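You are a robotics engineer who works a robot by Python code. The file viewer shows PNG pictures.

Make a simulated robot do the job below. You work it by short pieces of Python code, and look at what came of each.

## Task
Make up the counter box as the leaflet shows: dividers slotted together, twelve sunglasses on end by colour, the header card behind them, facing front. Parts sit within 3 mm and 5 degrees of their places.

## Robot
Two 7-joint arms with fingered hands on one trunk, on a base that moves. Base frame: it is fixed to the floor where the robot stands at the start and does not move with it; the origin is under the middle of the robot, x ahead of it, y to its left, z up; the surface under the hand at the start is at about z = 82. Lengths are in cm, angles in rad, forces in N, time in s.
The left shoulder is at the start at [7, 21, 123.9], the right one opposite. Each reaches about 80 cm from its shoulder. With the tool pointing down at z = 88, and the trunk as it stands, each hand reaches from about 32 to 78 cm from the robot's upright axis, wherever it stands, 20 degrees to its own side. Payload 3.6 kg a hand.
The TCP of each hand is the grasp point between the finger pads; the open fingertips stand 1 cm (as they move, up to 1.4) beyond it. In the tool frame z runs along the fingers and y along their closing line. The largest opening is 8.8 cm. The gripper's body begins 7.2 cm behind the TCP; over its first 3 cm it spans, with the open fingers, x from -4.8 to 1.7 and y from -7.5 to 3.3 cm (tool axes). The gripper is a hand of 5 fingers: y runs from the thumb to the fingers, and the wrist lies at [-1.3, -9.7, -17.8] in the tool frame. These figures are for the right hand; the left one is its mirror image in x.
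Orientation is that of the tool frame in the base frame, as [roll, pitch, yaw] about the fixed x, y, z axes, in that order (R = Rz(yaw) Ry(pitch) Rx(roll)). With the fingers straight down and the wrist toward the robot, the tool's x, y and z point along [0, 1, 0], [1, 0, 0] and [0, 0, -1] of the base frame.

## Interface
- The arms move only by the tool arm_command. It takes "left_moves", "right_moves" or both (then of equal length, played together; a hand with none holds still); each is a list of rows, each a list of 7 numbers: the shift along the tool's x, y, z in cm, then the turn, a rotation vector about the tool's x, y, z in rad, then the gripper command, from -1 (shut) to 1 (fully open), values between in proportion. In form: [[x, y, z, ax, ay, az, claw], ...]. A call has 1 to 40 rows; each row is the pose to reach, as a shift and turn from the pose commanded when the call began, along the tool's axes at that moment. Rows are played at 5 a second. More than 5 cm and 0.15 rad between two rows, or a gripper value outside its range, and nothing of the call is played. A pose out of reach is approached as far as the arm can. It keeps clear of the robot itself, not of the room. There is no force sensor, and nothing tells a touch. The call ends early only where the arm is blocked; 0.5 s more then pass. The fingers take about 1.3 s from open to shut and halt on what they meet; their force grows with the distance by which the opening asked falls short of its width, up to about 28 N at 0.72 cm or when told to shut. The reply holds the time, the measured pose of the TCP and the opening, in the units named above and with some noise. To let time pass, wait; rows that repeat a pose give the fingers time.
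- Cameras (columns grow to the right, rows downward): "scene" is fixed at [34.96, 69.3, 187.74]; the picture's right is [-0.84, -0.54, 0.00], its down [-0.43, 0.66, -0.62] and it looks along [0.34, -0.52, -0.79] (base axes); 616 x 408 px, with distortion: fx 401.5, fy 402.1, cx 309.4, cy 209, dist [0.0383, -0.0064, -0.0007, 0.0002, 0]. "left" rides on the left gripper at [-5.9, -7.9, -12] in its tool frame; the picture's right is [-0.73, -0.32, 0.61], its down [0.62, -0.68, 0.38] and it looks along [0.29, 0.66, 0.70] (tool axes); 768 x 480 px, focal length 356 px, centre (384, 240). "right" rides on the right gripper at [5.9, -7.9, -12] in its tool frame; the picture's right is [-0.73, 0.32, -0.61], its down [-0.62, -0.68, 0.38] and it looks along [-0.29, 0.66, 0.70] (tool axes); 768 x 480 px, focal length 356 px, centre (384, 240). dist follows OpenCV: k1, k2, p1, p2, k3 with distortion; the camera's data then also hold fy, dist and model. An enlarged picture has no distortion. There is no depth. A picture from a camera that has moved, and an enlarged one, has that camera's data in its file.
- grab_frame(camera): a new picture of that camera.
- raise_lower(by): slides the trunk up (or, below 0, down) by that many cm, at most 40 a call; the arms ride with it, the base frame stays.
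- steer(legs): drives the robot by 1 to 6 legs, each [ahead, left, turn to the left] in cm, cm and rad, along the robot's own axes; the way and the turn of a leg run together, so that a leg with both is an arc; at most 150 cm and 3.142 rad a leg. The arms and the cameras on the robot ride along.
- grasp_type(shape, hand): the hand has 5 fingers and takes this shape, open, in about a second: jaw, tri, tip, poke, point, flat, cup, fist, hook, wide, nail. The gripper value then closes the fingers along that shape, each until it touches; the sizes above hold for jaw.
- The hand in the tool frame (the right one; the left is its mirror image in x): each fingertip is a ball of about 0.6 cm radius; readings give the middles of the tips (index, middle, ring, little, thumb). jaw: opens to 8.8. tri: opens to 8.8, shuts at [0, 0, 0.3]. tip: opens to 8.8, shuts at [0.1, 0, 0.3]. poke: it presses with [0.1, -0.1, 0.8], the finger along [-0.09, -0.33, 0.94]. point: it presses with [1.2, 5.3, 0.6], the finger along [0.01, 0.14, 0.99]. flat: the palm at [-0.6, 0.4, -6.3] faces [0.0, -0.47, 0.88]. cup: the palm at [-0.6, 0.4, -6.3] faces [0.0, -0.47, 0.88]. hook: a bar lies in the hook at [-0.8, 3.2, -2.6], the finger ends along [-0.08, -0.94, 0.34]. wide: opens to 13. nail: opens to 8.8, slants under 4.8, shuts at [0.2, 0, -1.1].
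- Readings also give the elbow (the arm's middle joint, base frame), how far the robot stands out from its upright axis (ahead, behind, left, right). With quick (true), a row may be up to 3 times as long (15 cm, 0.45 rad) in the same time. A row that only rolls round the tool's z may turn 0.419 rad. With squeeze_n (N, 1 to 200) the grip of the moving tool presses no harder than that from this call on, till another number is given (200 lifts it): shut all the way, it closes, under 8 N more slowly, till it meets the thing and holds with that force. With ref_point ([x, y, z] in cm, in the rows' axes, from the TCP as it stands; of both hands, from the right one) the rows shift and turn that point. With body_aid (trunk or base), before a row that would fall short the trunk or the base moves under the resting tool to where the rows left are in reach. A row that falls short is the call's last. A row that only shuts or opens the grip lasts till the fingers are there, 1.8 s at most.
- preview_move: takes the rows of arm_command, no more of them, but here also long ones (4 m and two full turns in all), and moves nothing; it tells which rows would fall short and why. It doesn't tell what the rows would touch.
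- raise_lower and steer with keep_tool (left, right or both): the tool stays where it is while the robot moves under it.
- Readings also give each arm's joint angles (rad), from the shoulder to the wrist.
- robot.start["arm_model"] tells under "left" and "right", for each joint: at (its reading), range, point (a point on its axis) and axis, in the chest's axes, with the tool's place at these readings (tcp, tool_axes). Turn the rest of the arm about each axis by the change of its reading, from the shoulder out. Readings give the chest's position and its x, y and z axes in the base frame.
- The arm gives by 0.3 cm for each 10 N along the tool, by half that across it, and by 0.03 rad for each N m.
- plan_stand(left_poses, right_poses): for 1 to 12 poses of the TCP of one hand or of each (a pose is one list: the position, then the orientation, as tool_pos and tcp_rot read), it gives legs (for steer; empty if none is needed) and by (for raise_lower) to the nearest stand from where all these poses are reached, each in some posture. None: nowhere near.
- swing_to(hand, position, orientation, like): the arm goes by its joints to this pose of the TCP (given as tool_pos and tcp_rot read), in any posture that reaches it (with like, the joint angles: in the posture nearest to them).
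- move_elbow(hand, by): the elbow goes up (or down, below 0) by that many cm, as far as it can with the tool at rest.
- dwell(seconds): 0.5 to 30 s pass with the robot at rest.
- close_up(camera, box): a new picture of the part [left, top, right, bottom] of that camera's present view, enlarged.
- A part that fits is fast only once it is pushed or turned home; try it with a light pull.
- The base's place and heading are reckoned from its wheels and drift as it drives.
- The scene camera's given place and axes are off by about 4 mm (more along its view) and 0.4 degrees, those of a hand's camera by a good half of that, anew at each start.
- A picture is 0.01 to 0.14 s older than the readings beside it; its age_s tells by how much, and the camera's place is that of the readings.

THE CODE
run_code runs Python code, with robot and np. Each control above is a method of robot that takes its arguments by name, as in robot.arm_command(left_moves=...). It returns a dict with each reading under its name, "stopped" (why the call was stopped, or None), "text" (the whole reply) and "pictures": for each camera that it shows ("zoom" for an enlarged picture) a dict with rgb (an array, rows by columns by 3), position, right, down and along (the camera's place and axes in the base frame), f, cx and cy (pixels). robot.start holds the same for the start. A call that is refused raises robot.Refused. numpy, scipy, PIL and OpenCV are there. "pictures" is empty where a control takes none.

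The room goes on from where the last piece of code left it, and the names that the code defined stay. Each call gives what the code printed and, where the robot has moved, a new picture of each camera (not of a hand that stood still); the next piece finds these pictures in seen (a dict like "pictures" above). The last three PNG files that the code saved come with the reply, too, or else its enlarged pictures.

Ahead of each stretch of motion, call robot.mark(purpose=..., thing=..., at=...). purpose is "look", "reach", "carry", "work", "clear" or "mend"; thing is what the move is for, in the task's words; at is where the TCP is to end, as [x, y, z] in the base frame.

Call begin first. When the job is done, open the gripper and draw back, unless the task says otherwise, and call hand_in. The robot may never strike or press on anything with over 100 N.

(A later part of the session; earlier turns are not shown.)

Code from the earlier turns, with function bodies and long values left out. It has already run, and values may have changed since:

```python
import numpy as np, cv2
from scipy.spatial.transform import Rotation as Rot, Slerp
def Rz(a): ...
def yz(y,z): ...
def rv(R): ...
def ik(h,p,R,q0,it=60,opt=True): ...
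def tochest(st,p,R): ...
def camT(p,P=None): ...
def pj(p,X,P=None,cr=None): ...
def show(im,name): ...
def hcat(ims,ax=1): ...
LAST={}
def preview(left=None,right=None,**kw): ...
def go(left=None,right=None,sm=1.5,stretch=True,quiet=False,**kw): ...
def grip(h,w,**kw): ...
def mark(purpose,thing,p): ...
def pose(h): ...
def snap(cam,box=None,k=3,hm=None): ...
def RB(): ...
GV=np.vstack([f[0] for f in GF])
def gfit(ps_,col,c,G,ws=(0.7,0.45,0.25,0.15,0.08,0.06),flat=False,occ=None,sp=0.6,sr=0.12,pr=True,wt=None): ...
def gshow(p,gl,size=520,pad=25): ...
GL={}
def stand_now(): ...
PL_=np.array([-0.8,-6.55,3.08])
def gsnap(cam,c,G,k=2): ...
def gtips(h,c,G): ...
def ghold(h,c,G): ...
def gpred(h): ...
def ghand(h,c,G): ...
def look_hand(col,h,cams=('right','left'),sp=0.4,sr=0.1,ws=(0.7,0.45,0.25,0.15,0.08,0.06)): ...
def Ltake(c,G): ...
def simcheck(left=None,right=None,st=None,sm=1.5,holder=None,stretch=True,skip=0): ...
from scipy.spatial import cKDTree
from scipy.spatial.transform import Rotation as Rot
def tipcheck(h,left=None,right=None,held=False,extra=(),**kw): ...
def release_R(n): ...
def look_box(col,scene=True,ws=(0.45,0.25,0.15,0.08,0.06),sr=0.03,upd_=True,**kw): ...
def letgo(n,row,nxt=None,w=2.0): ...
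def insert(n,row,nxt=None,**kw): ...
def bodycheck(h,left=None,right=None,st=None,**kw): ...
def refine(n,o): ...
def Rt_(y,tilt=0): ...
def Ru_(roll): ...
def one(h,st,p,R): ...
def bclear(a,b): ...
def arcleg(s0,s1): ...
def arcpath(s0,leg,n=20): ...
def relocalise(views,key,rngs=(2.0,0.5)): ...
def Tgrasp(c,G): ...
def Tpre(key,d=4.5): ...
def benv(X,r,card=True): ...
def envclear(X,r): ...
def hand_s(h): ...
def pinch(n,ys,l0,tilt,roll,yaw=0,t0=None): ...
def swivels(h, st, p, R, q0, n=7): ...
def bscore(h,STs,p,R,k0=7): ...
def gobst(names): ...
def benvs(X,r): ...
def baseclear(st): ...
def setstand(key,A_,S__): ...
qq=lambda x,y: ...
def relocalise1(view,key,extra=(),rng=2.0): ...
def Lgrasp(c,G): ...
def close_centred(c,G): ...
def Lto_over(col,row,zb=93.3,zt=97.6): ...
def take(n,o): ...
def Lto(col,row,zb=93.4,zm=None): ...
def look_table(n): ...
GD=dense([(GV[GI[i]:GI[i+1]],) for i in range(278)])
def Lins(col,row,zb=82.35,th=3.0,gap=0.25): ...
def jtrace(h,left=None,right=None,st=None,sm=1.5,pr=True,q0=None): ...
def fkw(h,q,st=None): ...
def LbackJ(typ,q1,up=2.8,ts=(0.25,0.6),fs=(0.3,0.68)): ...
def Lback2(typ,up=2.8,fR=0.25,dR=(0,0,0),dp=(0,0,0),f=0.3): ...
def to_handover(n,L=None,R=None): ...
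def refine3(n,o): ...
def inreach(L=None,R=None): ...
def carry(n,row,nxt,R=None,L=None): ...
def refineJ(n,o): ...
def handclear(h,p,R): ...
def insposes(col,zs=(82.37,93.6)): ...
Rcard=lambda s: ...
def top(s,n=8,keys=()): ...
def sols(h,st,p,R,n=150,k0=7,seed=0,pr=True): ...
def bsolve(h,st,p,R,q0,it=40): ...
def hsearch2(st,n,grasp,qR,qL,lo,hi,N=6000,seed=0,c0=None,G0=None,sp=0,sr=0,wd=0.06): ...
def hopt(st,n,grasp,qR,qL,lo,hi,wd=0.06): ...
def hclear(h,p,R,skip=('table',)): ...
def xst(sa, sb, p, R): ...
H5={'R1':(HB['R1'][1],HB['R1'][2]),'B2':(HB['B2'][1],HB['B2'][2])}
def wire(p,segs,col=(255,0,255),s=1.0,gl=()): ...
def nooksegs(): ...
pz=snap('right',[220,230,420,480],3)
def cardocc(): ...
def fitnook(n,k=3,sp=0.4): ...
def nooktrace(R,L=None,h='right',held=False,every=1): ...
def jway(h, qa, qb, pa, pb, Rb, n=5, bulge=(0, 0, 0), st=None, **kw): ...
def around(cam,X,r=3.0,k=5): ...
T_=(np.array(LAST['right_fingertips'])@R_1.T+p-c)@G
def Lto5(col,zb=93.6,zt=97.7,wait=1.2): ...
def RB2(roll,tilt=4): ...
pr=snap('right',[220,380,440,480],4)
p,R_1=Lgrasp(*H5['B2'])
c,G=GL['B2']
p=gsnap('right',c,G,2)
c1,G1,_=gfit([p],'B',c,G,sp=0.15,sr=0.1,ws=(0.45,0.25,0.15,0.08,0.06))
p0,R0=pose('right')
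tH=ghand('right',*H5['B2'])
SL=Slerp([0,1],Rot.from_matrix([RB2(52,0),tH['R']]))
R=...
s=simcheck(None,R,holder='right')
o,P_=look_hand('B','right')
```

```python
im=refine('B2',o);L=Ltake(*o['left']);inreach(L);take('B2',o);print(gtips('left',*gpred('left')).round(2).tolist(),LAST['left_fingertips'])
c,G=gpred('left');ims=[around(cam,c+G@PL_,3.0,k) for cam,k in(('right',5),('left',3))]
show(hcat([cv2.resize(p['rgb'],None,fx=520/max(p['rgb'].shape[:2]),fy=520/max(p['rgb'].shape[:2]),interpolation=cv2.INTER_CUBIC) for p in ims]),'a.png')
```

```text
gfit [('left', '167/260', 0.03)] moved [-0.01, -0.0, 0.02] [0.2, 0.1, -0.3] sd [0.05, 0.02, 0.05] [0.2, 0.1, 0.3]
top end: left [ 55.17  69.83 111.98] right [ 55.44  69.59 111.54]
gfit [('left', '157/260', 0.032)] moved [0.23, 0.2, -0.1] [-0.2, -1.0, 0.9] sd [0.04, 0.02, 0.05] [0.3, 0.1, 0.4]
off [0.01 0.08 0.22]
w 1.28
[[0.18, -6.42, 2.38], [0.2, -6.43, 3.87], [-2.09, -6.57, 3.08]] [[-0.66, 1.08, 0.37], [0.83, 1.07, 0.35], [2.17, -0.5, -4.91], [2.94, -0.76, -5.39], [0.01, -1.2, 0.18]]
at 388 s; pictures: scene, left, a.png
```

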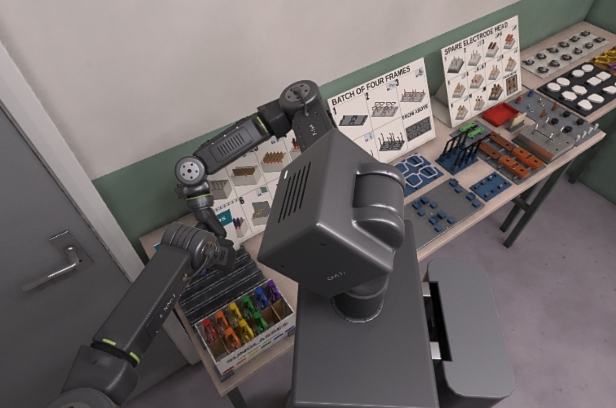

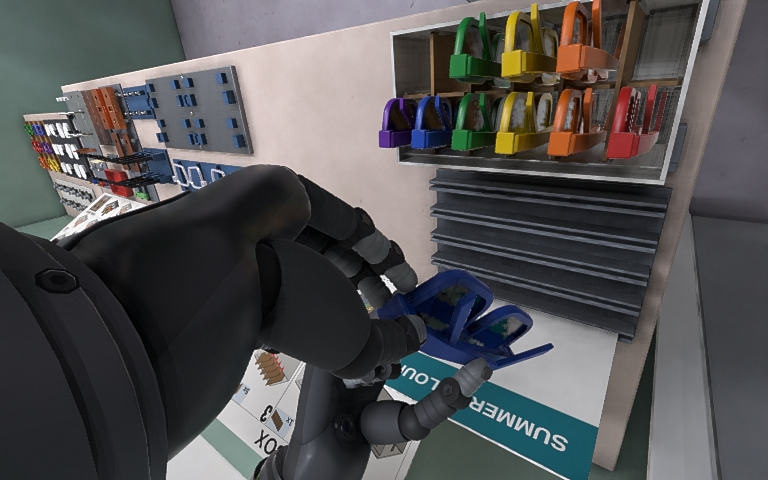

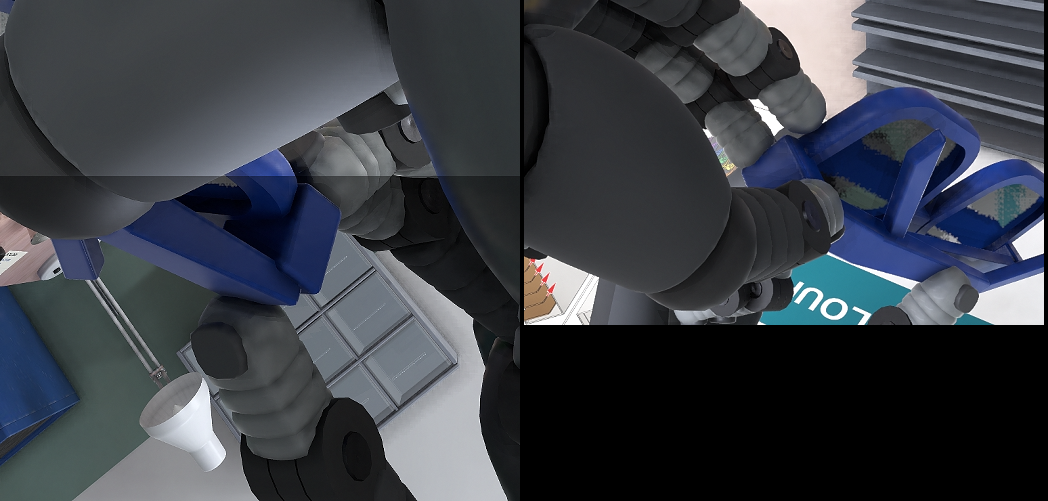

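```python
for l in np.arange(-7.0,-4.4,0.2):
    m=(np.abs(GD[:,1]-l)<0.1);m2=m&(np.abs(GD[:,2]-3.1)<0.25)
    print(round(l,1),'f',GD[m2,0].min().round(2),GD[m2,0].max().round(2),'t range of back side',GD[m&(GD[:,0]<-0.9)&(GD[:,2]>2),2].min().round(2),GD[m&(GD[:,0]<-0.9),2].max().round(2),'front t',GD[m&(GD[:,0]>-0.15),2].min().round(2),GD[m&(GD[:,0]>-0.15),2].max().round(2))
pr=gsnap('right',*o['right'],2);pr['hm']='half';cR,GR_2,_=gfit([pr],'B',*o['right'],sp=0.3,sr=0.04,ws=(0.3,0.2,0.15,0.1,0.08,0.06))
print('left tips in right-fit frame',gtips('left',cR,GR_2).round(2).tolist())
pz=around('right',cR+GR_2@PL_,2.5,6);p,R_1=pose('left');T_=np.array(LAST['left_fingertips'])[[0,1,4]]@R_1.T+p
im=np.ascontiguousarray(pz['rgb'].copy());cr=camT(pz)
for X_ in T_:
    q=pj(pz,X_[None])[0];rr=np.linalg.norm(pj(pz,(X_+0.6*cr[1][:,0])[None])[0]-q);cv2.circle(im,tuple(int(a) for a in q),int(rr),(255,255,0),1)
for l in np.arange(-7,-4.9,0.5):
    q=pj(pz,(cR+GR_2@[GD[(np.abs(GD[:,1]-l)<0.1)&(np.abs(GD[:,2]-3.1)<0.25),0].min(),l,3.1])[None])[0];cv2.circle(im,tuple(int(a) for a in q),3,(255,0,0),-1)
for (x,y) in pj(pz,GD[::3]@GR_2.T+cR):
    if 0<=x<im.shape[1] and 0<=y<im.shape[0]: im[int(y),int(x)]=(0,255,255)
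show(im,'a.png')
```

```text
-7.0 f -1.25 0.0 t range of back side 2.58 3.95 front t 2.58 3.95
-6.8 f -1.5 -1.12 t range of back side 2.58 3.95 front t 2.58 3.95
-6.6 f -1.25 0.0 t range of back side 2.58 3.95 front t 3.26 3.95
-6.4 f -0.6 0.0 t range of back side 2.7 3.84 front t 1.89 3.59
-6.2 f -1.63 0.0 t range of back side 2.58 3.95 front t 0.87 3.95
-6.0 f -0.6 0.0 t range of back side 2.71 3.83 front t 0.48 3.95
Traceback (most recent call last):
  File "code277", line 3, in <module>
    print(round(l,1),'f',GD[m2,0].min().round(2),GD[m2,0].max().round(2),'t range of back side',GD[m&(GD[:,0]<-0.9)&(GD[:,2]>2),2].min().round(2),GD[m&(GD[:,0]<-0.9),2].max().round(2),'front t',GD[m&(GD[:,0]>-0.15),2].min().round(2),GD[m&(GD[:,0]>-0.15),2].max().round(2))
                         ~~~~~~~~~~~~^^
ValueError: zero-size array to reduction operation minimum which has no identity
at 388 s; pictures: none, as the robot has not moved
```

```python
def backf(l):
    m=(np.abs(GD[:,1]-l)<0.2)&(GD[:,2]>2.5);return GD[m,0].min()
print([(round(l,1),round(backf(l),2)) for l in np.arange(-7,-3,0.4)])
pr=gsnap('right',*o['right'],2);pr['hm']='half';cR,GR_2,_=gfit([pr],'B',*o['right'],sp=0.3,sr=0.04,ws=(0.3,0.2,0.15,0.1,0.08,0.06))
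print('left tips in right-fit frame',gtips('left',cR,GR_2).round(2).tolist())
pz=around('right',cR+GR_2@PL_,2.5,6);p,R_1=pose('left');T_=np.array(LAST['left_fingertips'])[[0,1,4]]@R_1.T+p
im=np.ascontiguousarray(pz['rgb'].copy());cr=camT(pz)
for X_ in T_:
    q=pj(pz,X_[None])[0];rr=np.linalg.norm(pj(pz,(X_+0.6*cr[1][:,0])[None])[0]-q);cv2.circle(im,tuple(int(a) for a in q),int(rr),(255,255,0),1)
for l in np.arange(-7,-4.9,0.5):
    q=pj(pz,(cR+GR_2@[backf(l),l,3.95])[None])[0];cv2.circle(im,tuple(int(a) for a in q),3,(255,0,0),-1)
for (x,y) in pj(pz,GV@GR_2.T+cR):
    if 0<=x<im.shape[1] and 0<=y<im.shape[0]: cv2.circle(im,(int(x),int(y)),1,(0,255,255),-1)
show(im,'a.png')
```

```text
[(np.float64(-7.0), np.float64(-1.25)), (np.float64(-6.6), np.float64(-1.58)), (np.float64(-6.2), np.float64(-1.65)), (np.float64(-5.8), np.float64(-1.73)), (np.float64(-5.4), np.float64(-1.8)), (np.float64(-5.0), np.float64(-1.88)), (np.float64(-4.6), np.float64(-1.95)), (np.float64(-4.2), np.float64(-2.03)), (np.float64(-3.8), np.float64(-2.04)), (np.float64(-3.4), np.float64(-2.05))]
gfit [('right', '206/260', 0.027)] moved [0.03, 0.03, 0.05] [-2.5, 1.0, -1.6] sd [0.03, 0.01, 0.03] [0.2, 0.4, 0.2]
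left tips in right-fit frame [[0.17, -6.6, 2.28], [0.19, -6.54, 3.77], [-2.1, -6.77, 3.01]]
at 388 s; pictures: a.png
```

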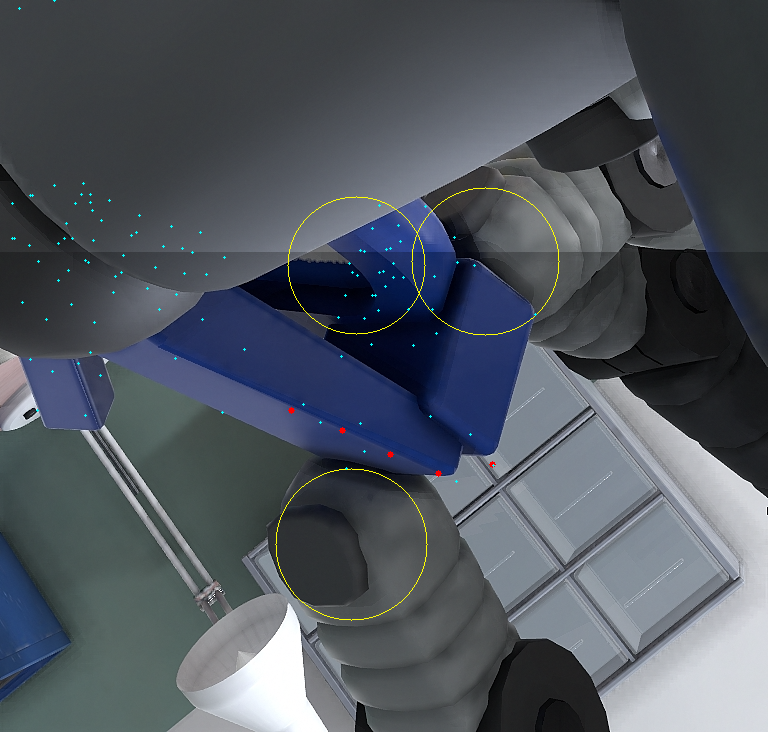

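```python
mark('mend','blue sunglasses (pinch deeper)',pose('left')[0]+0.6*pose('left')[1][:,2])
c,G=gpred('left');p0,R0=pose('left')
grip('left',2.3,quiet=True);go([dict(p=p0+0.62*R0[:,2]+0.1*R0[:,1],v=0.6)],quiet=True);grip('left',0,squeeze_n=8,quiet=True);ghold('left',c,G)
def depthcheck(col,g):
    pr=gsnap('right',*g,2);pr['hm']='half';cR,GR_2,_=gfit([pr],col,*g,sp=0.3,sr=0.04,ws=(0.3,0.2,0.15,0.1,0.08,0.06),pr=False)
    ft=np.array(LAST['left_fingertips']);print('left tips by right camera',gtips('left',cR,GR_2).round(2).tolist(),'gap %.2f'%(ft[:2,1].mean()-ft[4,1]),'w',LAST['left_width']);return cR,GR_2
o['right']=depthcheck('B',(cR,GR_2));pz=around('right',o['right'][0]+o['right'][1]@PL_,2.5,5);show(pz['rgb'],'a.png')
```

```text
left tips by right camera [[0.21, -6.14, 2.16], [0.29, -6.06, 3.67], [-2.12, -6.12, 3.02]] gap 2.38 w 1.37
at 392 s; pictures: scene, left, a.png
```

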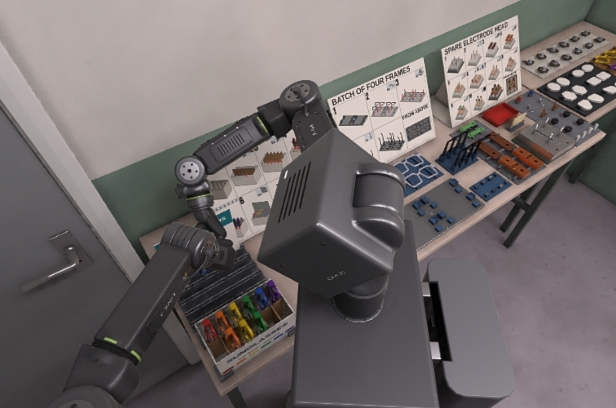

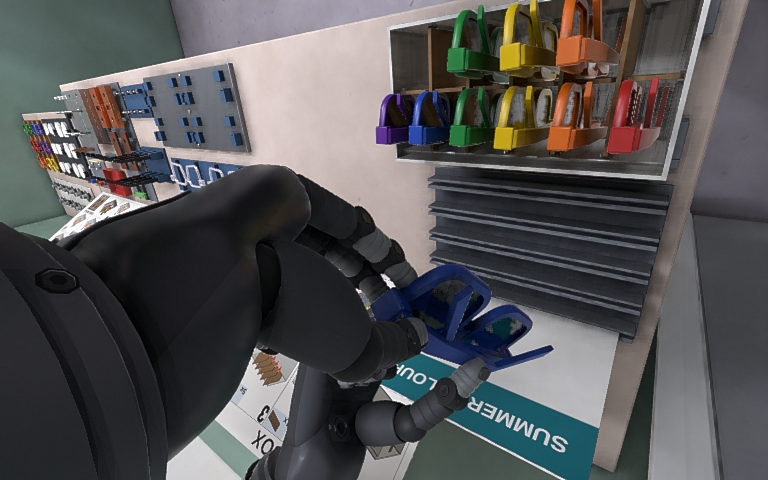

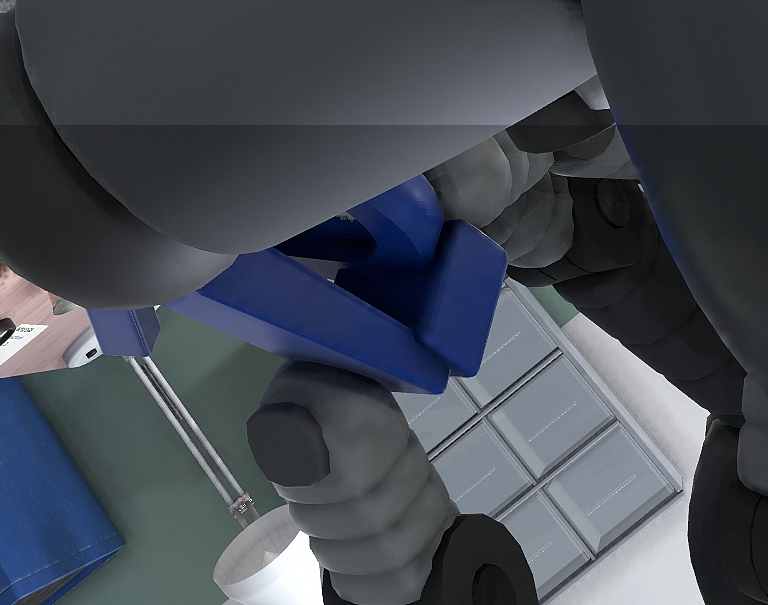

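```python
oR=o['right'];o=release_R('B2');print(LAST['left_fingertips']);o['right']=depthcheck('B',o['right'])
c,G=o['right'];p,R_1=pose('right');T_=(np.array(LAST['right_fingertips'])@R_1.T+p-c)@G;print('right tips gap',(cKDTree(GD).query(T_)[0]-0.6).round(2))
```

```text
gfit [('left', '147/260', 0.027)] moved [-0.04, -0.01, -0.02] [-1.8, 1.1, -2.2] sd [0.04, 0.02, 0.05] [0.3, 0.1, 0.3]
gfit [('right', '195/260', 0.03)] moved [0.29, -0.3, -0.12] [0.6, -1.4, 0.6] sd [0.03, 0.01, 0.03] [0.2, 0.5, 0.2]
tips [[0.74, -5.77, 2.51], [0.65, -5.82, 3.9], [-1.76, -5.96, 3.2]] w 1.33
[[-0.7, 1.15, 0.34], [0.69, 1.05, 0.27], [2.05, -0.43, -5.45], [3.06, -0.64, -5.85], [-0.02, -1.35, 0.22]]
left tips by right camera [[0.39, -6.09, 2.23], [0.33, -6.07, 3.62], [-2.09, -6.14, 2.98]] gap 2.45 w 1.33
right tips gap [1.19 1.17 2.86 3.38 0.35]
at 394 s; pictures: scene, right, a.png
```

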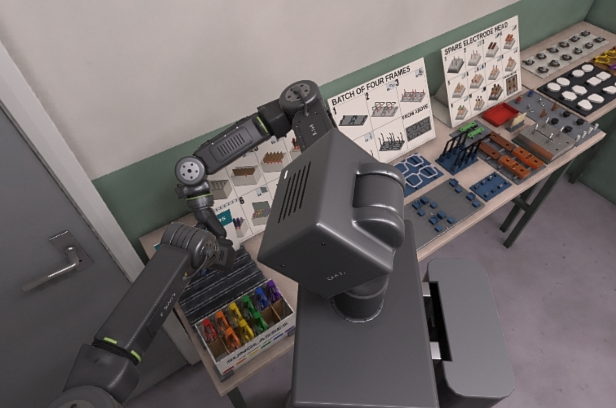

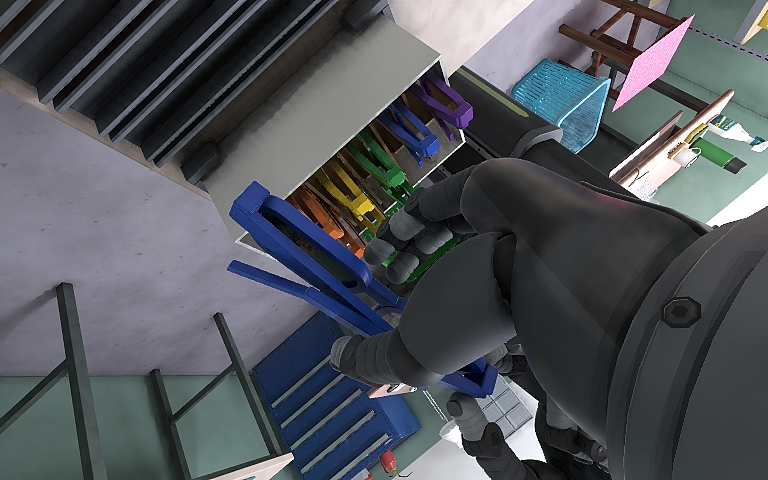

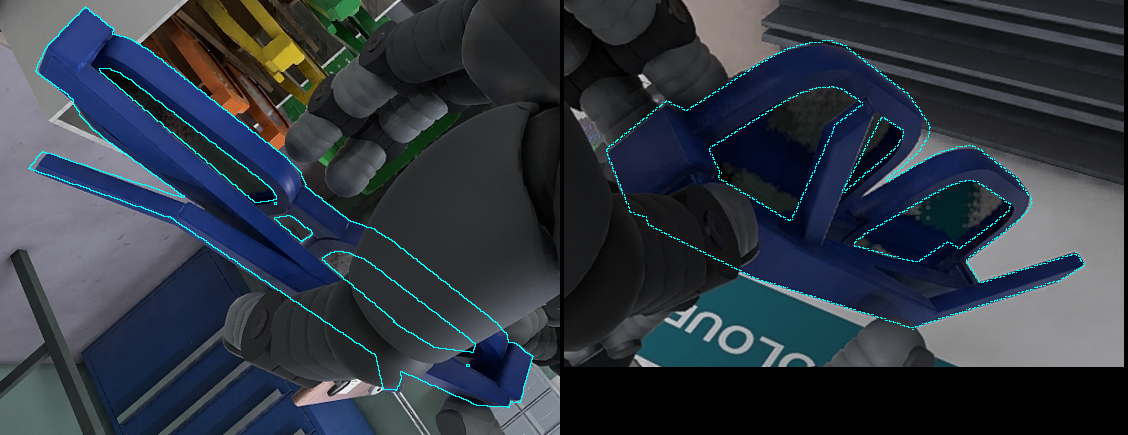

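```python
ps=snap('scene',[0,0,616,408],1);print(camT(ps)[0],pj(ps,np.array([[36,107,1.],[30,107,1],[36,100,1]])))
ps=snap('scene',[100,300,260,408],4);show(ps['rgb'],'a.png')
```

```text
[  5.37  77.39 187.52] [[195.72 502.97]
 [202.62 519.79]
 [212.9  490.18]]
at 394 s; pictures: a.png
```

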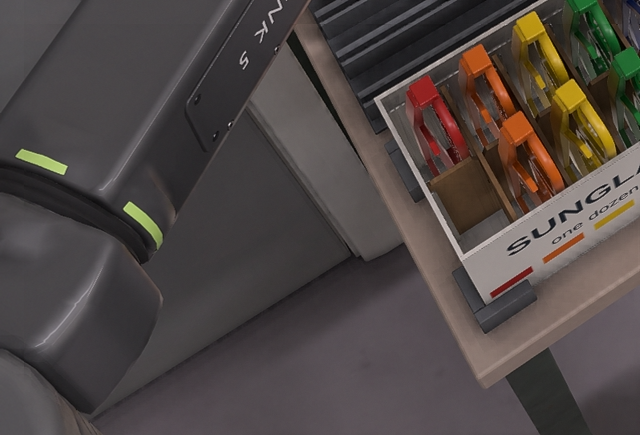

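```python
S5=np.array(stand_now());p0,R0=pose('right');c,G=o['right']
def chestpose(st,p,R=None):
    M=Rz(st[2]);R=Rt_([1,0,0],0) if R is None else R;return M@np.array(p,float)+[st[0],st[1],st[3]],M@R
pW,RW=chestpose(S5,[36,-38,-21]);print(pW.round(1));so=sols('right',S5,pW,RW)
p1=p0-0.3*R0[:,1]+1.6*G[:,2];p2=p0-0.3*R0[:,1]+4.6*G[:,2]
qa=ik('right',*tochest(S5,p2,R0),np.array(LAST['right_joint angles']),it=20,opt=False)[0];qb=min(so,key=lambda s_:np.abs(s_[0]-qa)[:5].sum())[0];print(qa.round(2),qb.round(2))
R=[dict(p=p1,v=1.5),dict(p=p2,v=2.6)]+jway('right',qa,qb,p2,pW,RW,bulge=(0,-1,1))
L=Lto5('B',wait=1.6)
nooktrace(R,L,every=2);Qs=jtrace('left',L,R,pr=False);print(Qs[-1].round(2));s=simcheck(L,R,holder='left');print(s[:8,5].round(1));t_=tipcheck('left',L,R,held=True);print(t_[::3,1].round(1));preview(L,R)
```

```text
[ 70.2  61.1 110.9]
   [2.39, -0.0, 2.31, 2.41, -1.09, -0.96, -2.49] m 0.11 env 26.5 elbow [ 54.  64. 153.]
   [-0.84, 1.13, 0.89, 2.41, -2.07, 1.21, -2.65] m 0.11 env 23.2 elbow [ 58.  25. 123.]
   [1.66, 1.9, -1.77, 2.41, -2.05, 0.97, -2.5] m 0.11 env 24.5 elbow [ 59.  24. 131.]
   [0.98, 1.91, -1.23, 2.41, -2.06, 0.76, -2.36] m 0.11 env 25.5 elbow [ 59.  25. 137.]
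   [0.4, 2.06, -0.82, 2.41, -2.17, 0.52, -2.12] m 0.11 env 25.4 elbow [ 60.  28. 144.]
   [-0.82, 1.12, 0.87, 2.41, 1.07, -1.22, 0.49] m 0.11 env 23.1 elbow [ 58.  25. 123.]
   [2.39, -0.0, 2.31, 2.41, 2.05, 0.96, 0.65] m 0.11 env 26.5 elbow [ 54.  64. 153.]
   [-0.03, 2.35, -0.64, 2.41, 0.27, -0.26, 1.91] m 0.11 env 25.5 elbow [ 59.  36. 152.]
   [1.7, 1.9, -1.81, 2.41, 1.09, -0.98, 0.63] m 0.11 env 24.5 elbow [ 59.  24. 130.]
   [0.27, 2.13, -0.75, 2.41, 0.89, -0.44, 1.16] m 0.11 env 25.4 elbow [ 60.  30. 146.]
   [0.8, 1.94, -1.09, 2.41, 1.06, -0.7, 0.83] m 0.11 env 25.4 elbow [ 60.  26. 139.]
[ 1.45  1.48 -1.72  1.88  2.31 -1.36  2.67] [ 1.7   1.9  -1.81  2.41  1.09 -0.98  0.63]
[ 60.5  70.5 107.2] [1.35, 1.41, -1.68, 1.92, 2.27, -1.24, 2.72] m 0.17 arm card 15.1 {'card': 8.9, 'pairs': 11.5, 'leaf': 13.8, 'box': 14.2} 
[ 62.8  68.5 109.1] [1.27, 1.47, -1.53, 1.89, 2.28, -1.35, 2.68] m 0.06 arm wall 15.9 {'card': 9.5, 'leaf': 12.5, 'leafback': 13.3, 'wall': 14.2} 
[ 63.7  67.2 109.8] [1.19, 1.52, -1.4, 1.92, 2.19, -1.37, 2.51] m 0.05 arm wall 16.1 {'card': 8.7, 'leaf': 13.6, 'wall': 14.2, 'leafback': 14.7} 
[ 64.4  66.3 110.2] [1.08, 1.57, -1.28, 1.97, 2.1, -1.34, 2.31] m 0.08 arm wall 16.8 {'card': 8.2, 'wall': 14.8, 'leaf': 15.7, 'frame': 16.0} 
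[ 65.   65.5 110.5] [0.97, 1.61, -1.15, 2.02, 2.01, -1.3, 2.11] m 0.11 arm wall 17.4 {'card': 7.7, 'wall': 15.5, 'frame': 16.2, 'pairs': 17.8} 
[ 65.7  64.7 110.8] [0.82, 1.66, -1.0, 2.06, 1.94, -1.24, 1.9] m 0.18 arm wall 18.1 {'card': 7.0, 'wall': 16.2, 'frame': 17.0, 'leaf': 17.5} 
[ 66.3  64.  111. ] [0.62, 1.73, -0.82, 2.1, 1.89, -1.14, 1.69] m 0.27 arm wall 18.8 {'card': 6.8, 'leaf': 17.0, 'wall': 17.0, 'leafback': 17.0} 
[ 67.   63.3 111.2] [0.46, 1.82, -0.7, 2.15, 1.84, -1.01, 1.48] m 0.37 arm wall 19.7 {'card': 7.0, 'leaf': 16.8, 'leafback': 16.8, 'wall': 17.9} 
[ 67.6  62.8 111.2] [0.41, 1.89, -0.68, 2.19, 1.77, -0.88, 1.31] m 0.32 arm wall 20.6 {'card': 7.5, 'leaf': 16.4, 'leafback': 16.4, 'wall': 18.9} 
[ 68.3  62.3 111.2] [0.43, 1.93, -0.71, 2.24, 1.65, -0.8, 1.17] m 0.27 arm wall 21.7 {'card': 8.1, 'leaf': 16.1, 'leafback': 16.1, 'wall': 19.6} 
[ 68.9  61.9 111.2] [0.47, 1.96, -0.78, 2.29, 1.49, -0.72, 1.05] m 0.22 arm wall 22.8 {'card': 8.8, 'leaf': 16.2, 'leafback': 16.2, 'wall': 19.2} 
[ 69.5  61.5 111. ] [0.52, 1.98, -0.83, 2.35, 1.29, -0.67, 0.99] m 0.16 arm wall 24.1 {'card': 9.4, 'leaf': 16.5, 'leafback': 16.6, 'wall': 19.1} 
[ 70.1  61.1 110.9] [0.57, 1.99, -0.92, 2.4, 1.07, -0.62, 0.93] m 0.11 arm wall 25.2 {'card': 9.8, 'leaf': 16.9, 'leafback': 17.1, 'wall': 19.4} 
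[ 1.66 -0.14 -1.86  1.81 -1.13  0.75  2.37]
sim min [Lmarg Lenv Rmarg Renv self g-hand g-env] [ 0.25 11.61  0.04  6.8   4.55  0.45  1.05] at [14 25  3 12  0  0 25] of 26
[0.5 1.1 2.4 3.5 4.1 5.  5.9 6.9]
left tips/held vs standing pairs: min [9.66 0.83] at [78 78] of 79 start [13.7  10.54]
[10.5 10.5 10.5 10.5 10.5 10.   9.2  8.4  7.6  6.7  5.9  5.1  4.5  4.   3.7  3.5  2.7  2.1  1.9  2.   1.7  2.   1.6  1.1  1.   0.9  0.8]
26 rows; every row is in reach
left fingertips at the last pose, as now bent (base frame): [[64.1, 38.2, 106.3], [65.4, 37.7, 106.4], [67.1, 38.6, 112.2], [68.0, 38.4, 112.7], [65.6, 40.3, 106.6]]
right fingertips at the last pose, as now bent (base frame): [[89.6, 31.7, 110.4], [90.3, 30.4, 110.5], [88.5, 27.6, 115.5], [88.9, 26.8, 116.0], [85.7, 28.4, 110.5]]
at 394 s; pictures: scene
```

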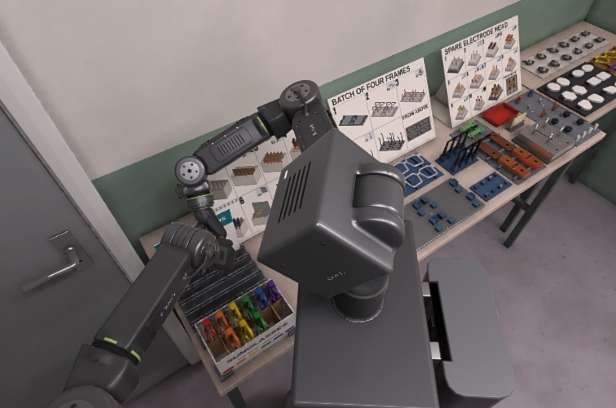

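```python
pW,RW=chestpose(S5,[43,-33,-21.5]);so=sols('right',S5,pW,RW,pr=False);qb=min(so,key=lambda s_:np.abs(s_[0]-qa)[:5].sum())[0];print(pW.round(1),qb.round(2))
R=[dict(p=p1,v=1.5),dict(p=p2,v=2.6)]+jway('right',qa,qb,p2,pW,RW,bulge=(0,-1,0.5))
L=Lto5('B',wait=1.6);carry('B2','front',None,R=R,L=L)
```

```text
[ 70.4  69.7 110.4] [ 1.92  1.55 -2.07  2.29  0.98 -1.01  0.92]
sim min [Lmarg Lenv Rmarg Renv self g-hand g-env] [ 0.25 11.61  0.03  6.31  4.55  0.46  1.05] at [13 24  4 12  0  0 24] of 25
left tips/held vs standing pairs: min [9.66 0.83] at [75 75] of 76 start [13.7  10.54]
t 399.5
left [ 45.85  61.42 106.74] y [0.031, -0.999, -0.033] z [0.014, 0.034, -0.999] w 1.31 q [1.342, -0.101, -1.632, 1.812, -1.463, 1.072, 2.503]
right [ 70.39  69.74 110.24] y [0.604, 0.797, -0.003] z [0.002, -0.004, -1.0] w 3.61 q [1.401, 1.562, -1.552, 2.302, 0.963, -1.021, 0.92]
box edges [12, 12] rms 0.40 corr [-0.05  0.11  0.1 ] [47.97, 67.617, 0.012]
by the hand: centre [ -3.35  -5.39 100.67] low part u -5.29..-0.95 v -6.60..-4.23 zmin 93.68 rot [ 0.1 -2.2  1.4]
gfit [('left', '125/260', 0.043), ('scene', '104/260', 0.054)] moved [0.13, -0.15, -0.52] [1.4, 1.0, 0.6] sd [0.02, 0.01, 0.03] [0.1, 0.1, 0.3]
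centre [ -3.23  -5.55 100.16] low part u -5.20..-0.91 v -6.72..-4.26 zmin 93.12 rot [ 1.6 -1.2  2. ]
at 399 s; pictures: scene, right, left, a.png
```

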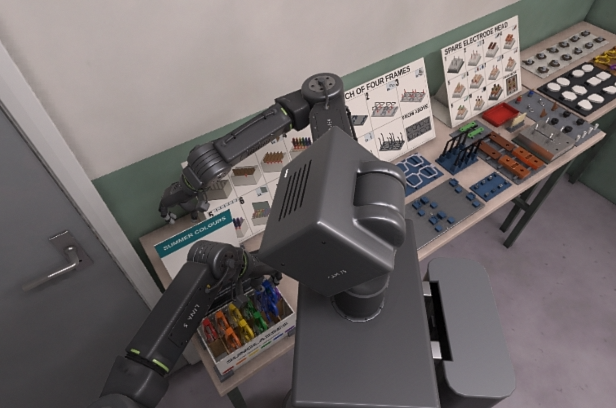

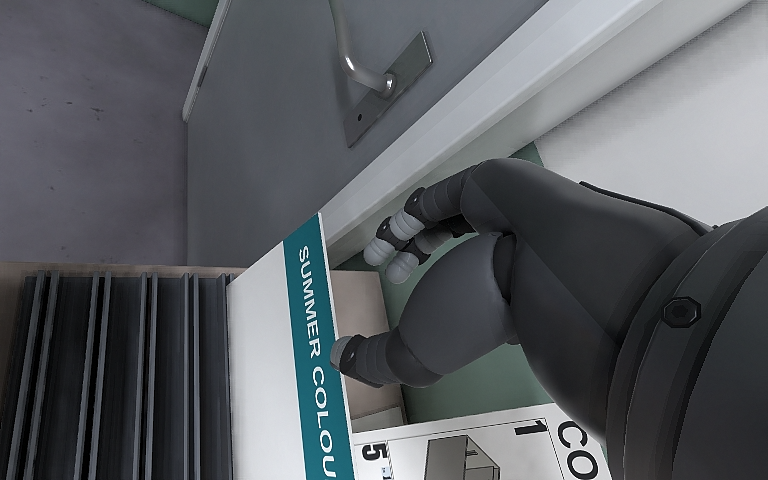

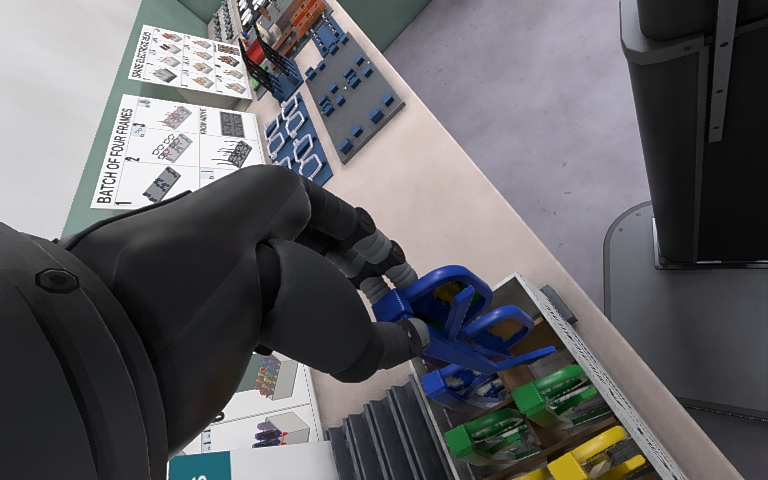

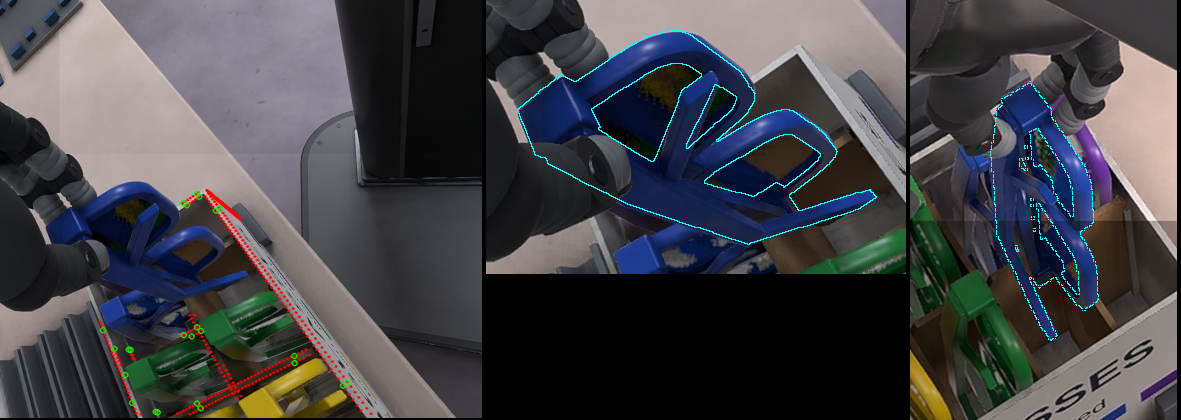

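```python
print(gtips('left',*gpred('left')).round(2).tolist(),LAST['left_fingertips'])
P=insert('B2','front',None)
```

```text
[[0.32, -6.36, 2.17], [0.34, -6.4, 3.68], [-2.14, -6.51, 2.9]] [[-0.82, 1.05, 0.32], [0.69, 1.05, 0.27], [2.06, -0.42, -5.55], [3.16, -0.48, -5.94], [-0.13, -1.42, 0.18]]
left tips/held vs standing pairs: min [0.65 0.54] at [30  7] of 31 start [9.79 0.7 ]
t 401.9
left [45.38 61.83 96.06] y [0.023, -1.0, -0.007] z [0.045, 0.008, -0.999] w 1.33 q [0.955, -0.045, -1.628, 1.682, -1.756, 1.133, 2.295]
right [ 70.42  69.76 110.24] y [0.604, 0.797, -0.003] z [0.002, -0.004, -1.0] w 3.61 q [1.401, 1.562, -1.553, 2.3, 0.962, -1.019, 0.92]
box edges [5, 6] rms 0.50 corr [0.17 0.02 0.07] [47.973, 67.615, 0.012]
by the hand: centre [-3.12 -5.41 89.31] low part u -5.04..-0.67 v -6.62..-4.24 zmin 82.32 rot [ 0.1 -2.7  1.6]
gfit [('left', '112/252', 0.033), ('scene', '107/251', 0.061)] moved [-0.08, -0.01, -0.01] [-0.3, 0.6, -2.5] sd [0.02, 0.01, 0.02] [0.1, 0.2, 0.3]
centre [-3.19 -5.4  89.3 ] low part u -5.17..-0.84 v -6.63..-4.23 zmin 82.31 rot [-0.2 -2.1 -0.9]
at 402 s; pictures: scene, left, a.png
```

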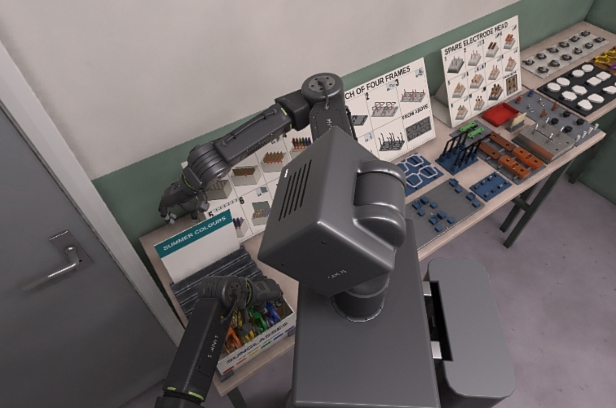

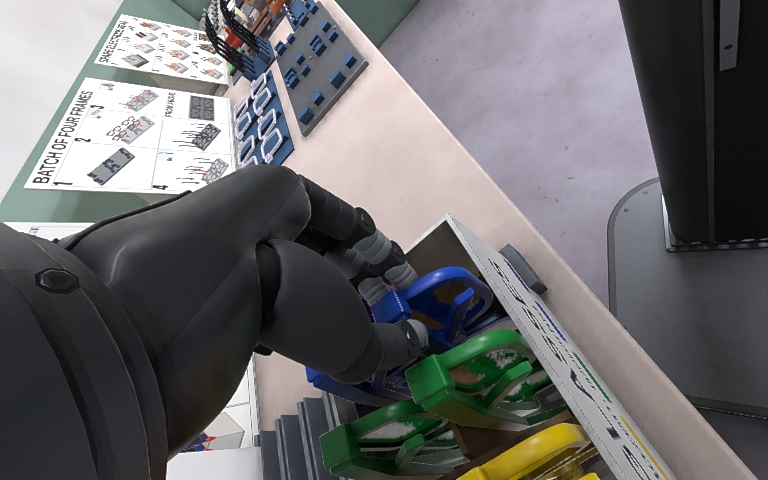

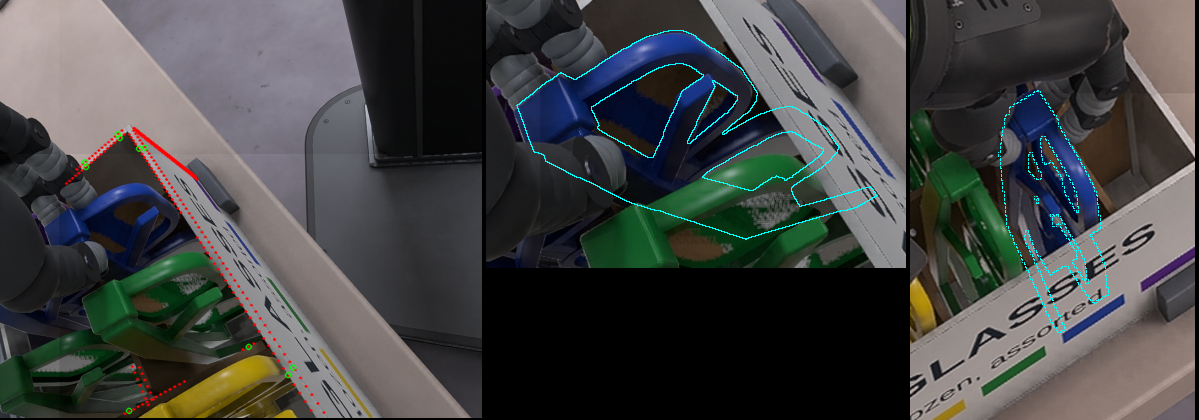

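```python
p0,R0=pose('left');d=RB()@np.array([-0.2,0,0])
go([dict(p=p0+[0,0,0.25]+0.4*d,v=0.3),dict(p=p0+[0,0,0.22]+d,v=0.3),dict(p=p0+d+[0,0,0.02],v=0.3)],quiet=True);P=look_box('B',upd_=False)
```

```text
box edges [5, 6] rms 0.54 corr [0.14 0.08 0.02] [47.974, 67.613, 0.012]
by the hand: centre [-3.38 -5.31 89.28] low part u -5.30..-0.93 v -6.52..-4.14 zmin 82.29 rot [ 0.2 -2.7  1.6]
gfit [('left', '93/240', 0.041), ('scene', '88/239', 0.06)] moved [-0.03, -0.02, -0.03] [-0.2, -0.2, -1.9] sd [0.02, 0.01, 0.02] [0.2, 0.2, 0.3]
centre [-3.4  -5.32 89.24] low part u -5.33..-0.97 v -6.50..-4.14 zmin 82.26 rot [-0.  -2.9 -0.3]
at 403 s; pictures: scene, a.png
```

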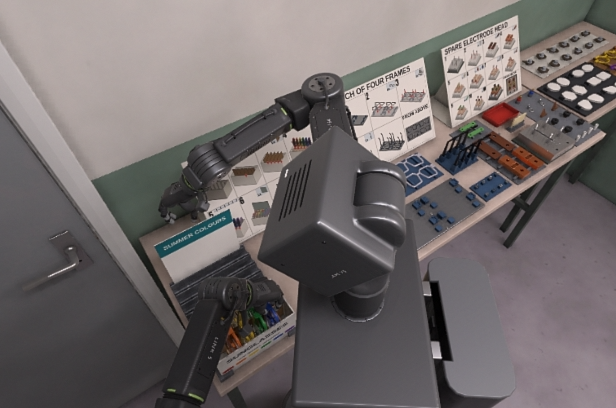

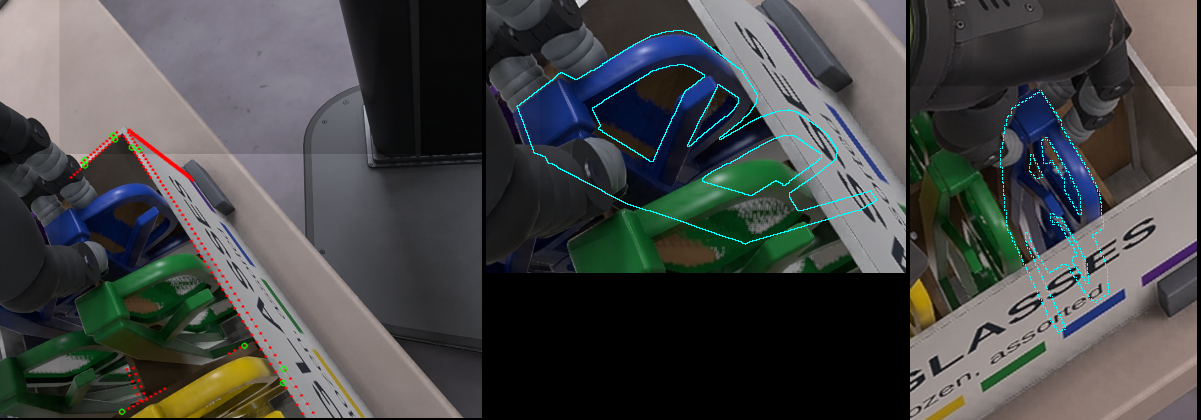

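```python
letgo('B2','front',None)
```

```text
t 404.6
left [45.33 61.82 95.99] y [0.025, -1.0, -0.011] z [0.043, 0.012, -0.999] w 1.98 q [0.953, -0.037, -1.63, 1.693, -1.759, 1.131, 2.297]
right [ 70.41  69.77 110.24] y [0.604, 0.797, -0.003] z [0.002, -0.004, -1.0] w 3.61 q [1.401, 1.562, -1.553, 2.3, 0.962, -1.019, 0.92]
gfit [('left', '103/212', 0.036), ('scene', '97/243', 0.062)] moved [0.01, -0.26, -0.11] [-2.4, -0.1, -2.8] sd [0.03, 0.01, 0.02] [0.1, 0.4, 0.3]
centre [-3.34 -5.64 89.2 ] low part u -5.30..-0.88 v -7.20..-4.64 zmin 82.23 rot [-2.4 -3.6 -2.7]
top block [-2.56 -5.93 96.3 ]
at 405 s; pictures: scene, left, a.png
```

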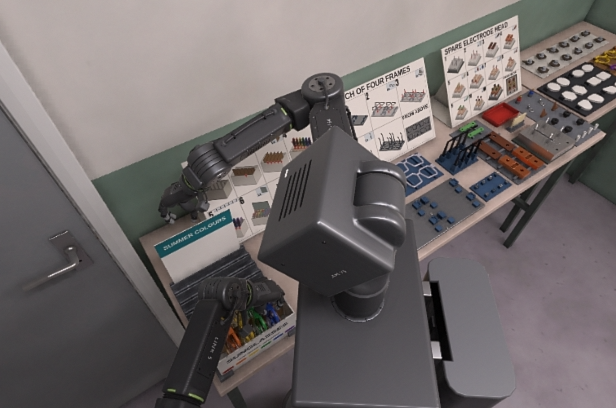

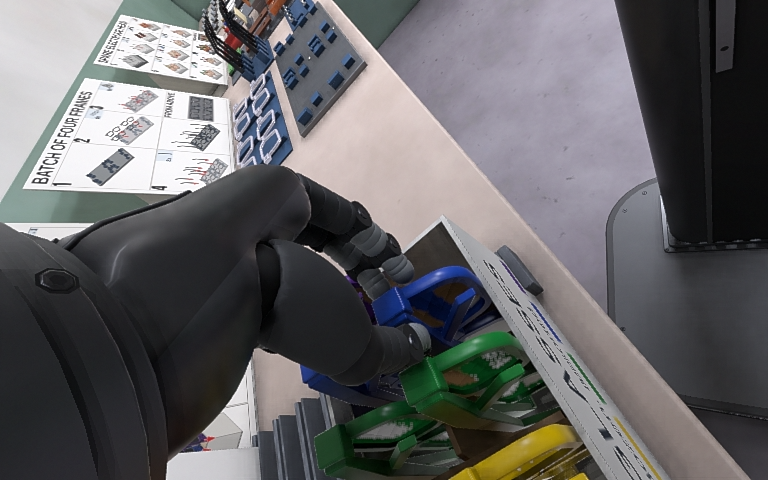

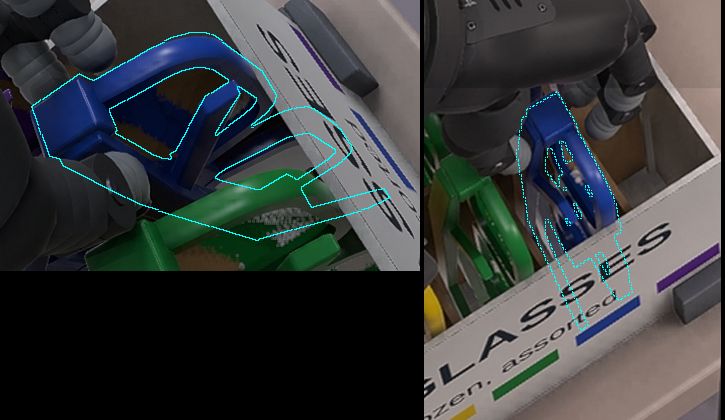

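```python
def campix(h,p,R,X):
    sx=1 if h=='right' else -1;cp=p+R@[5.9*sx,-7.9,-12];ax=np.array([[-0.73,0.32,-0.61],[-0.62,-0.68,0.38],[-0.29,0.66,0.70]]) if h=='right' else np.array([[-0.73,-0.32,0.61],[0.62,-0.68,0.38],[0.29,0.66,0.70]])
    d=(np.array(X,float)-cp)@R@ax.T;return (d[...,:2]/d[...,2:]*356+[384,240]).round(0)
for yaw in(-10,-30,-50,-70):
    for pc in([40,20,-21],[40,10,-21]):
        p,R_1=chestpose(S5,pc,Rz(yaw)@Rt_([1,0,0],0));print(yaw,pc,p.round(0),campix('left',p,R_1,[[36,107,1],[45,62,96]]).tolist());so=sols('left',S5,p,R_1,n=40,pr=False);print('    ',so[0][0].round(2),so[0][1].round(2))
```

```text
-10 [40, 20, -21] [ 26.  99. 111.] [[612.0, 366.0], [2701.0, -214.0]]
     [-0.73  2.14  0.47  2.5  -2.35  0.87 -1.59] 0.01
-10 [40, 10, -21] [ 34.  93. 111.] [[585.0, 389.0], [1932.0, 196.0]]
     [ 2.06  0.7  -2.22  2.46 -2.29  1.13 -1.34] 0.05
-30 [40, 20, -21] [ 26.  99. 111.] [[599.0, 375.0], [1278.0, -197.0]]
     [-0.64  2.08  0.36  2.43 -2.19  0.59 -2.1 ] 0.08
-30 [40, 10, -21] [ 34.  93. 111.] [[584.0, 407.0], [1211.0, -8.0]]
     [-0.93  2.41  0.73  2.43 -2.33  0.76 -1.64] 0.08
-50 [40, 20, -21] [ 26.  99. 111.] [[591.0, 389.0], [826.0, -125.0]]
     [-0.62  2.07  0.33  2.32  1.51 -0.41  0.2 ] 0.19
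-50 [40, 10, -21] [ 34.  93. 111.] [[590.0, 427.0], [853.0, -32.0]]
     [-0.91  2.36  0.68  2.35 -2.1   0.48 -2.2 ] 0.16
-70 [40, 20, -21] [ 26.  99. 111.] [[589.0, 405.0], [604.0, -53.0]]
     [-0.69  2.1   0.38  2.19  2.19 -0.48 -0.72] 0.32
-70 [40, 10, -21] [ 34.  93. 111.] [[602.0, 446.0], [648.0, -4.0]]
     [ 1.35  1.03 -1.44  2.24  1.46 -0.95 -0.02] 0.28
at 405 s; pictures: none, as the robot has not moved
```

```python
rng=np.random.default_rng(1);N=3000;qL=np.array([1.69,-0.03,-1.64,1.97,-1.7,1.0,1.94]);RLh=Lgrasp(*H5['B2'])[1]
Pp=rng.uniform([30,75,106],[52,105,116],(N,3));Rr=Rot.from_rotvec(rng.normal(0,0.3,(N,3))).as_matrix()@RLh
Q_,e,m,X_,r_=bsolve('left',S5,Pp,Rr,qL);px=np.array([campix('left',p,R_1,[36,107,1]) for p,R_1 in zip(Pp,Rr)])
vis=(px[:,0]>450)&(px[:,0]<700)&(px[:,1]>70)&(px[:,1]<400);sc=np.where((e<0.1)&vis,np.minimum(m,0.4)-0.1*np.linalg.norm(Q_-qL,axis=1),-9)
for i in np.argsort(-sc)[:6]: print(Pp[i].round(0),Rr[i][:,1].round(2),Rr[i][:,2].round(2),px[i],Q_[i].round(2).tolist(),m[i].round(2),benv(X_[i],r_).round(1))
ib=int(np.argmax(sc));pT,RT_=Pp[ib],Rr[ib]
```

```text
[ 50.  76. 109.] [-0.44 -0.63 -0.64] [ 0.6   0.32 -0.73] [672.  84.] [1.84, -0.01, -1.9, 1.91, -1.53, 0.95, 1.74] 0.39 11.3
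[ 49.  76. 111.] [-0.41 -0.65 -0.64] [ 0.57  0.37 -0.73] [658. 106.] [1.93, -0.01, -1.89, 1.96, -1.47, 0.95, 1.83] 0.39 13.3
[ 47.  87. 106.] [-0.11 -0.87 -0.48] [ 0.35  0.42 -0.84] [688. 195.] [1.76, 0.26, -1.96, 1.83, -1.41, 0.92, 1.83] 0.5 12.0
[ 50.  93. 111.] [-0.06 -0.75 -0.66] [ 0.43  0.58 -0.69] [614.  90.] [1.9, 0.25, -2.01, 1.76, -1.48, 0.92, 1.79] 0.5 19.3
[ 46.  94. 108.] [-0.13 -0.65 -0.75] [ 0.33  0.68 -0.65] [526. 126.] [1.95, 0.21, -2.13, 1.88, -1.6, 0.97, 1.96] 0.44 17.3
[ 45.  79. 113.] [-0.23 -0.7  -0.68] [ 0.47  0.53 -0.7 ] [619. 135.] [2.07, 0.08, -1.96, 2.12, -1.52, 0.92, 2.13] 0.4 15.2
at 405 s; pictures: none, as the robot has not moved
```

```python
RT_=yz(np.array([-0.13,-0.68,-0.72]),np.array([0.35,0.65,-0.675]));pT=np.array([46,90,109.]);print(campix('left',pT,RT_,[36,107,1]))
p0,R0=pose('left');L=[dict(p=p0+[0,0,2.8],v=2.0),dict(p=p0+[0,4,7.5],R=Slerp([0,1],Rot.from_matrix([R0,RT_]))(0.15).as_matrix(),w=3.0),dict(p=pT,R=RT_)]
Qs=jtrace('left',L,pr=False);print(Qs[-1].round(2));s=simcheck(L,None);t_=tipcheck('left',L);bodycheck('left',L);inreach(L)
mark('mend','red sunglasses fallen on the floor (left hand draws back from the blue pair and looks)',pT);go(L)
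pl=snap('left',[400,0,768,300],2);show(pl['rgb'],'a.png')
```

```text
[553. 133.]
[ 1.9   0.21 -2.04  1.93 -1.64  1.02  2.03]
sim min [Lmarg Lenv Rmarg Renv self g-hand g-env] [0.35 1.83 0.21 9.48 8.61] at [1 0 0 0 2] of 11
left tips/held vs standing pairs: min [0.16] at [0] of 34 start [0.16]
left body vs standing pairs [2.1, 2.5, 3.9, 5.9, 7.9, 8.7, 9.2, 9.6, 10.8, 12.2, 14.0, 14.8]
t 407.4
left [ 45.94  90.03 108.99] y [-0.125, -0.682, -0.721] z [0.353, 0.649, -0.674] w 2.87 q [1.784, 0.264, -1.906, 1.955, -1.714, 1.159, 2.032]
right [ 70.42  69.77 110.24] y [0.604, 0.797, -0.003] z [0.002, -0.004, -1.0] w 3.61 q [1.401, 1.566, -1.546, 2.302, 0.969, -1.021, 0.915]
at 407 s; pictures: scene, left, a.png
```

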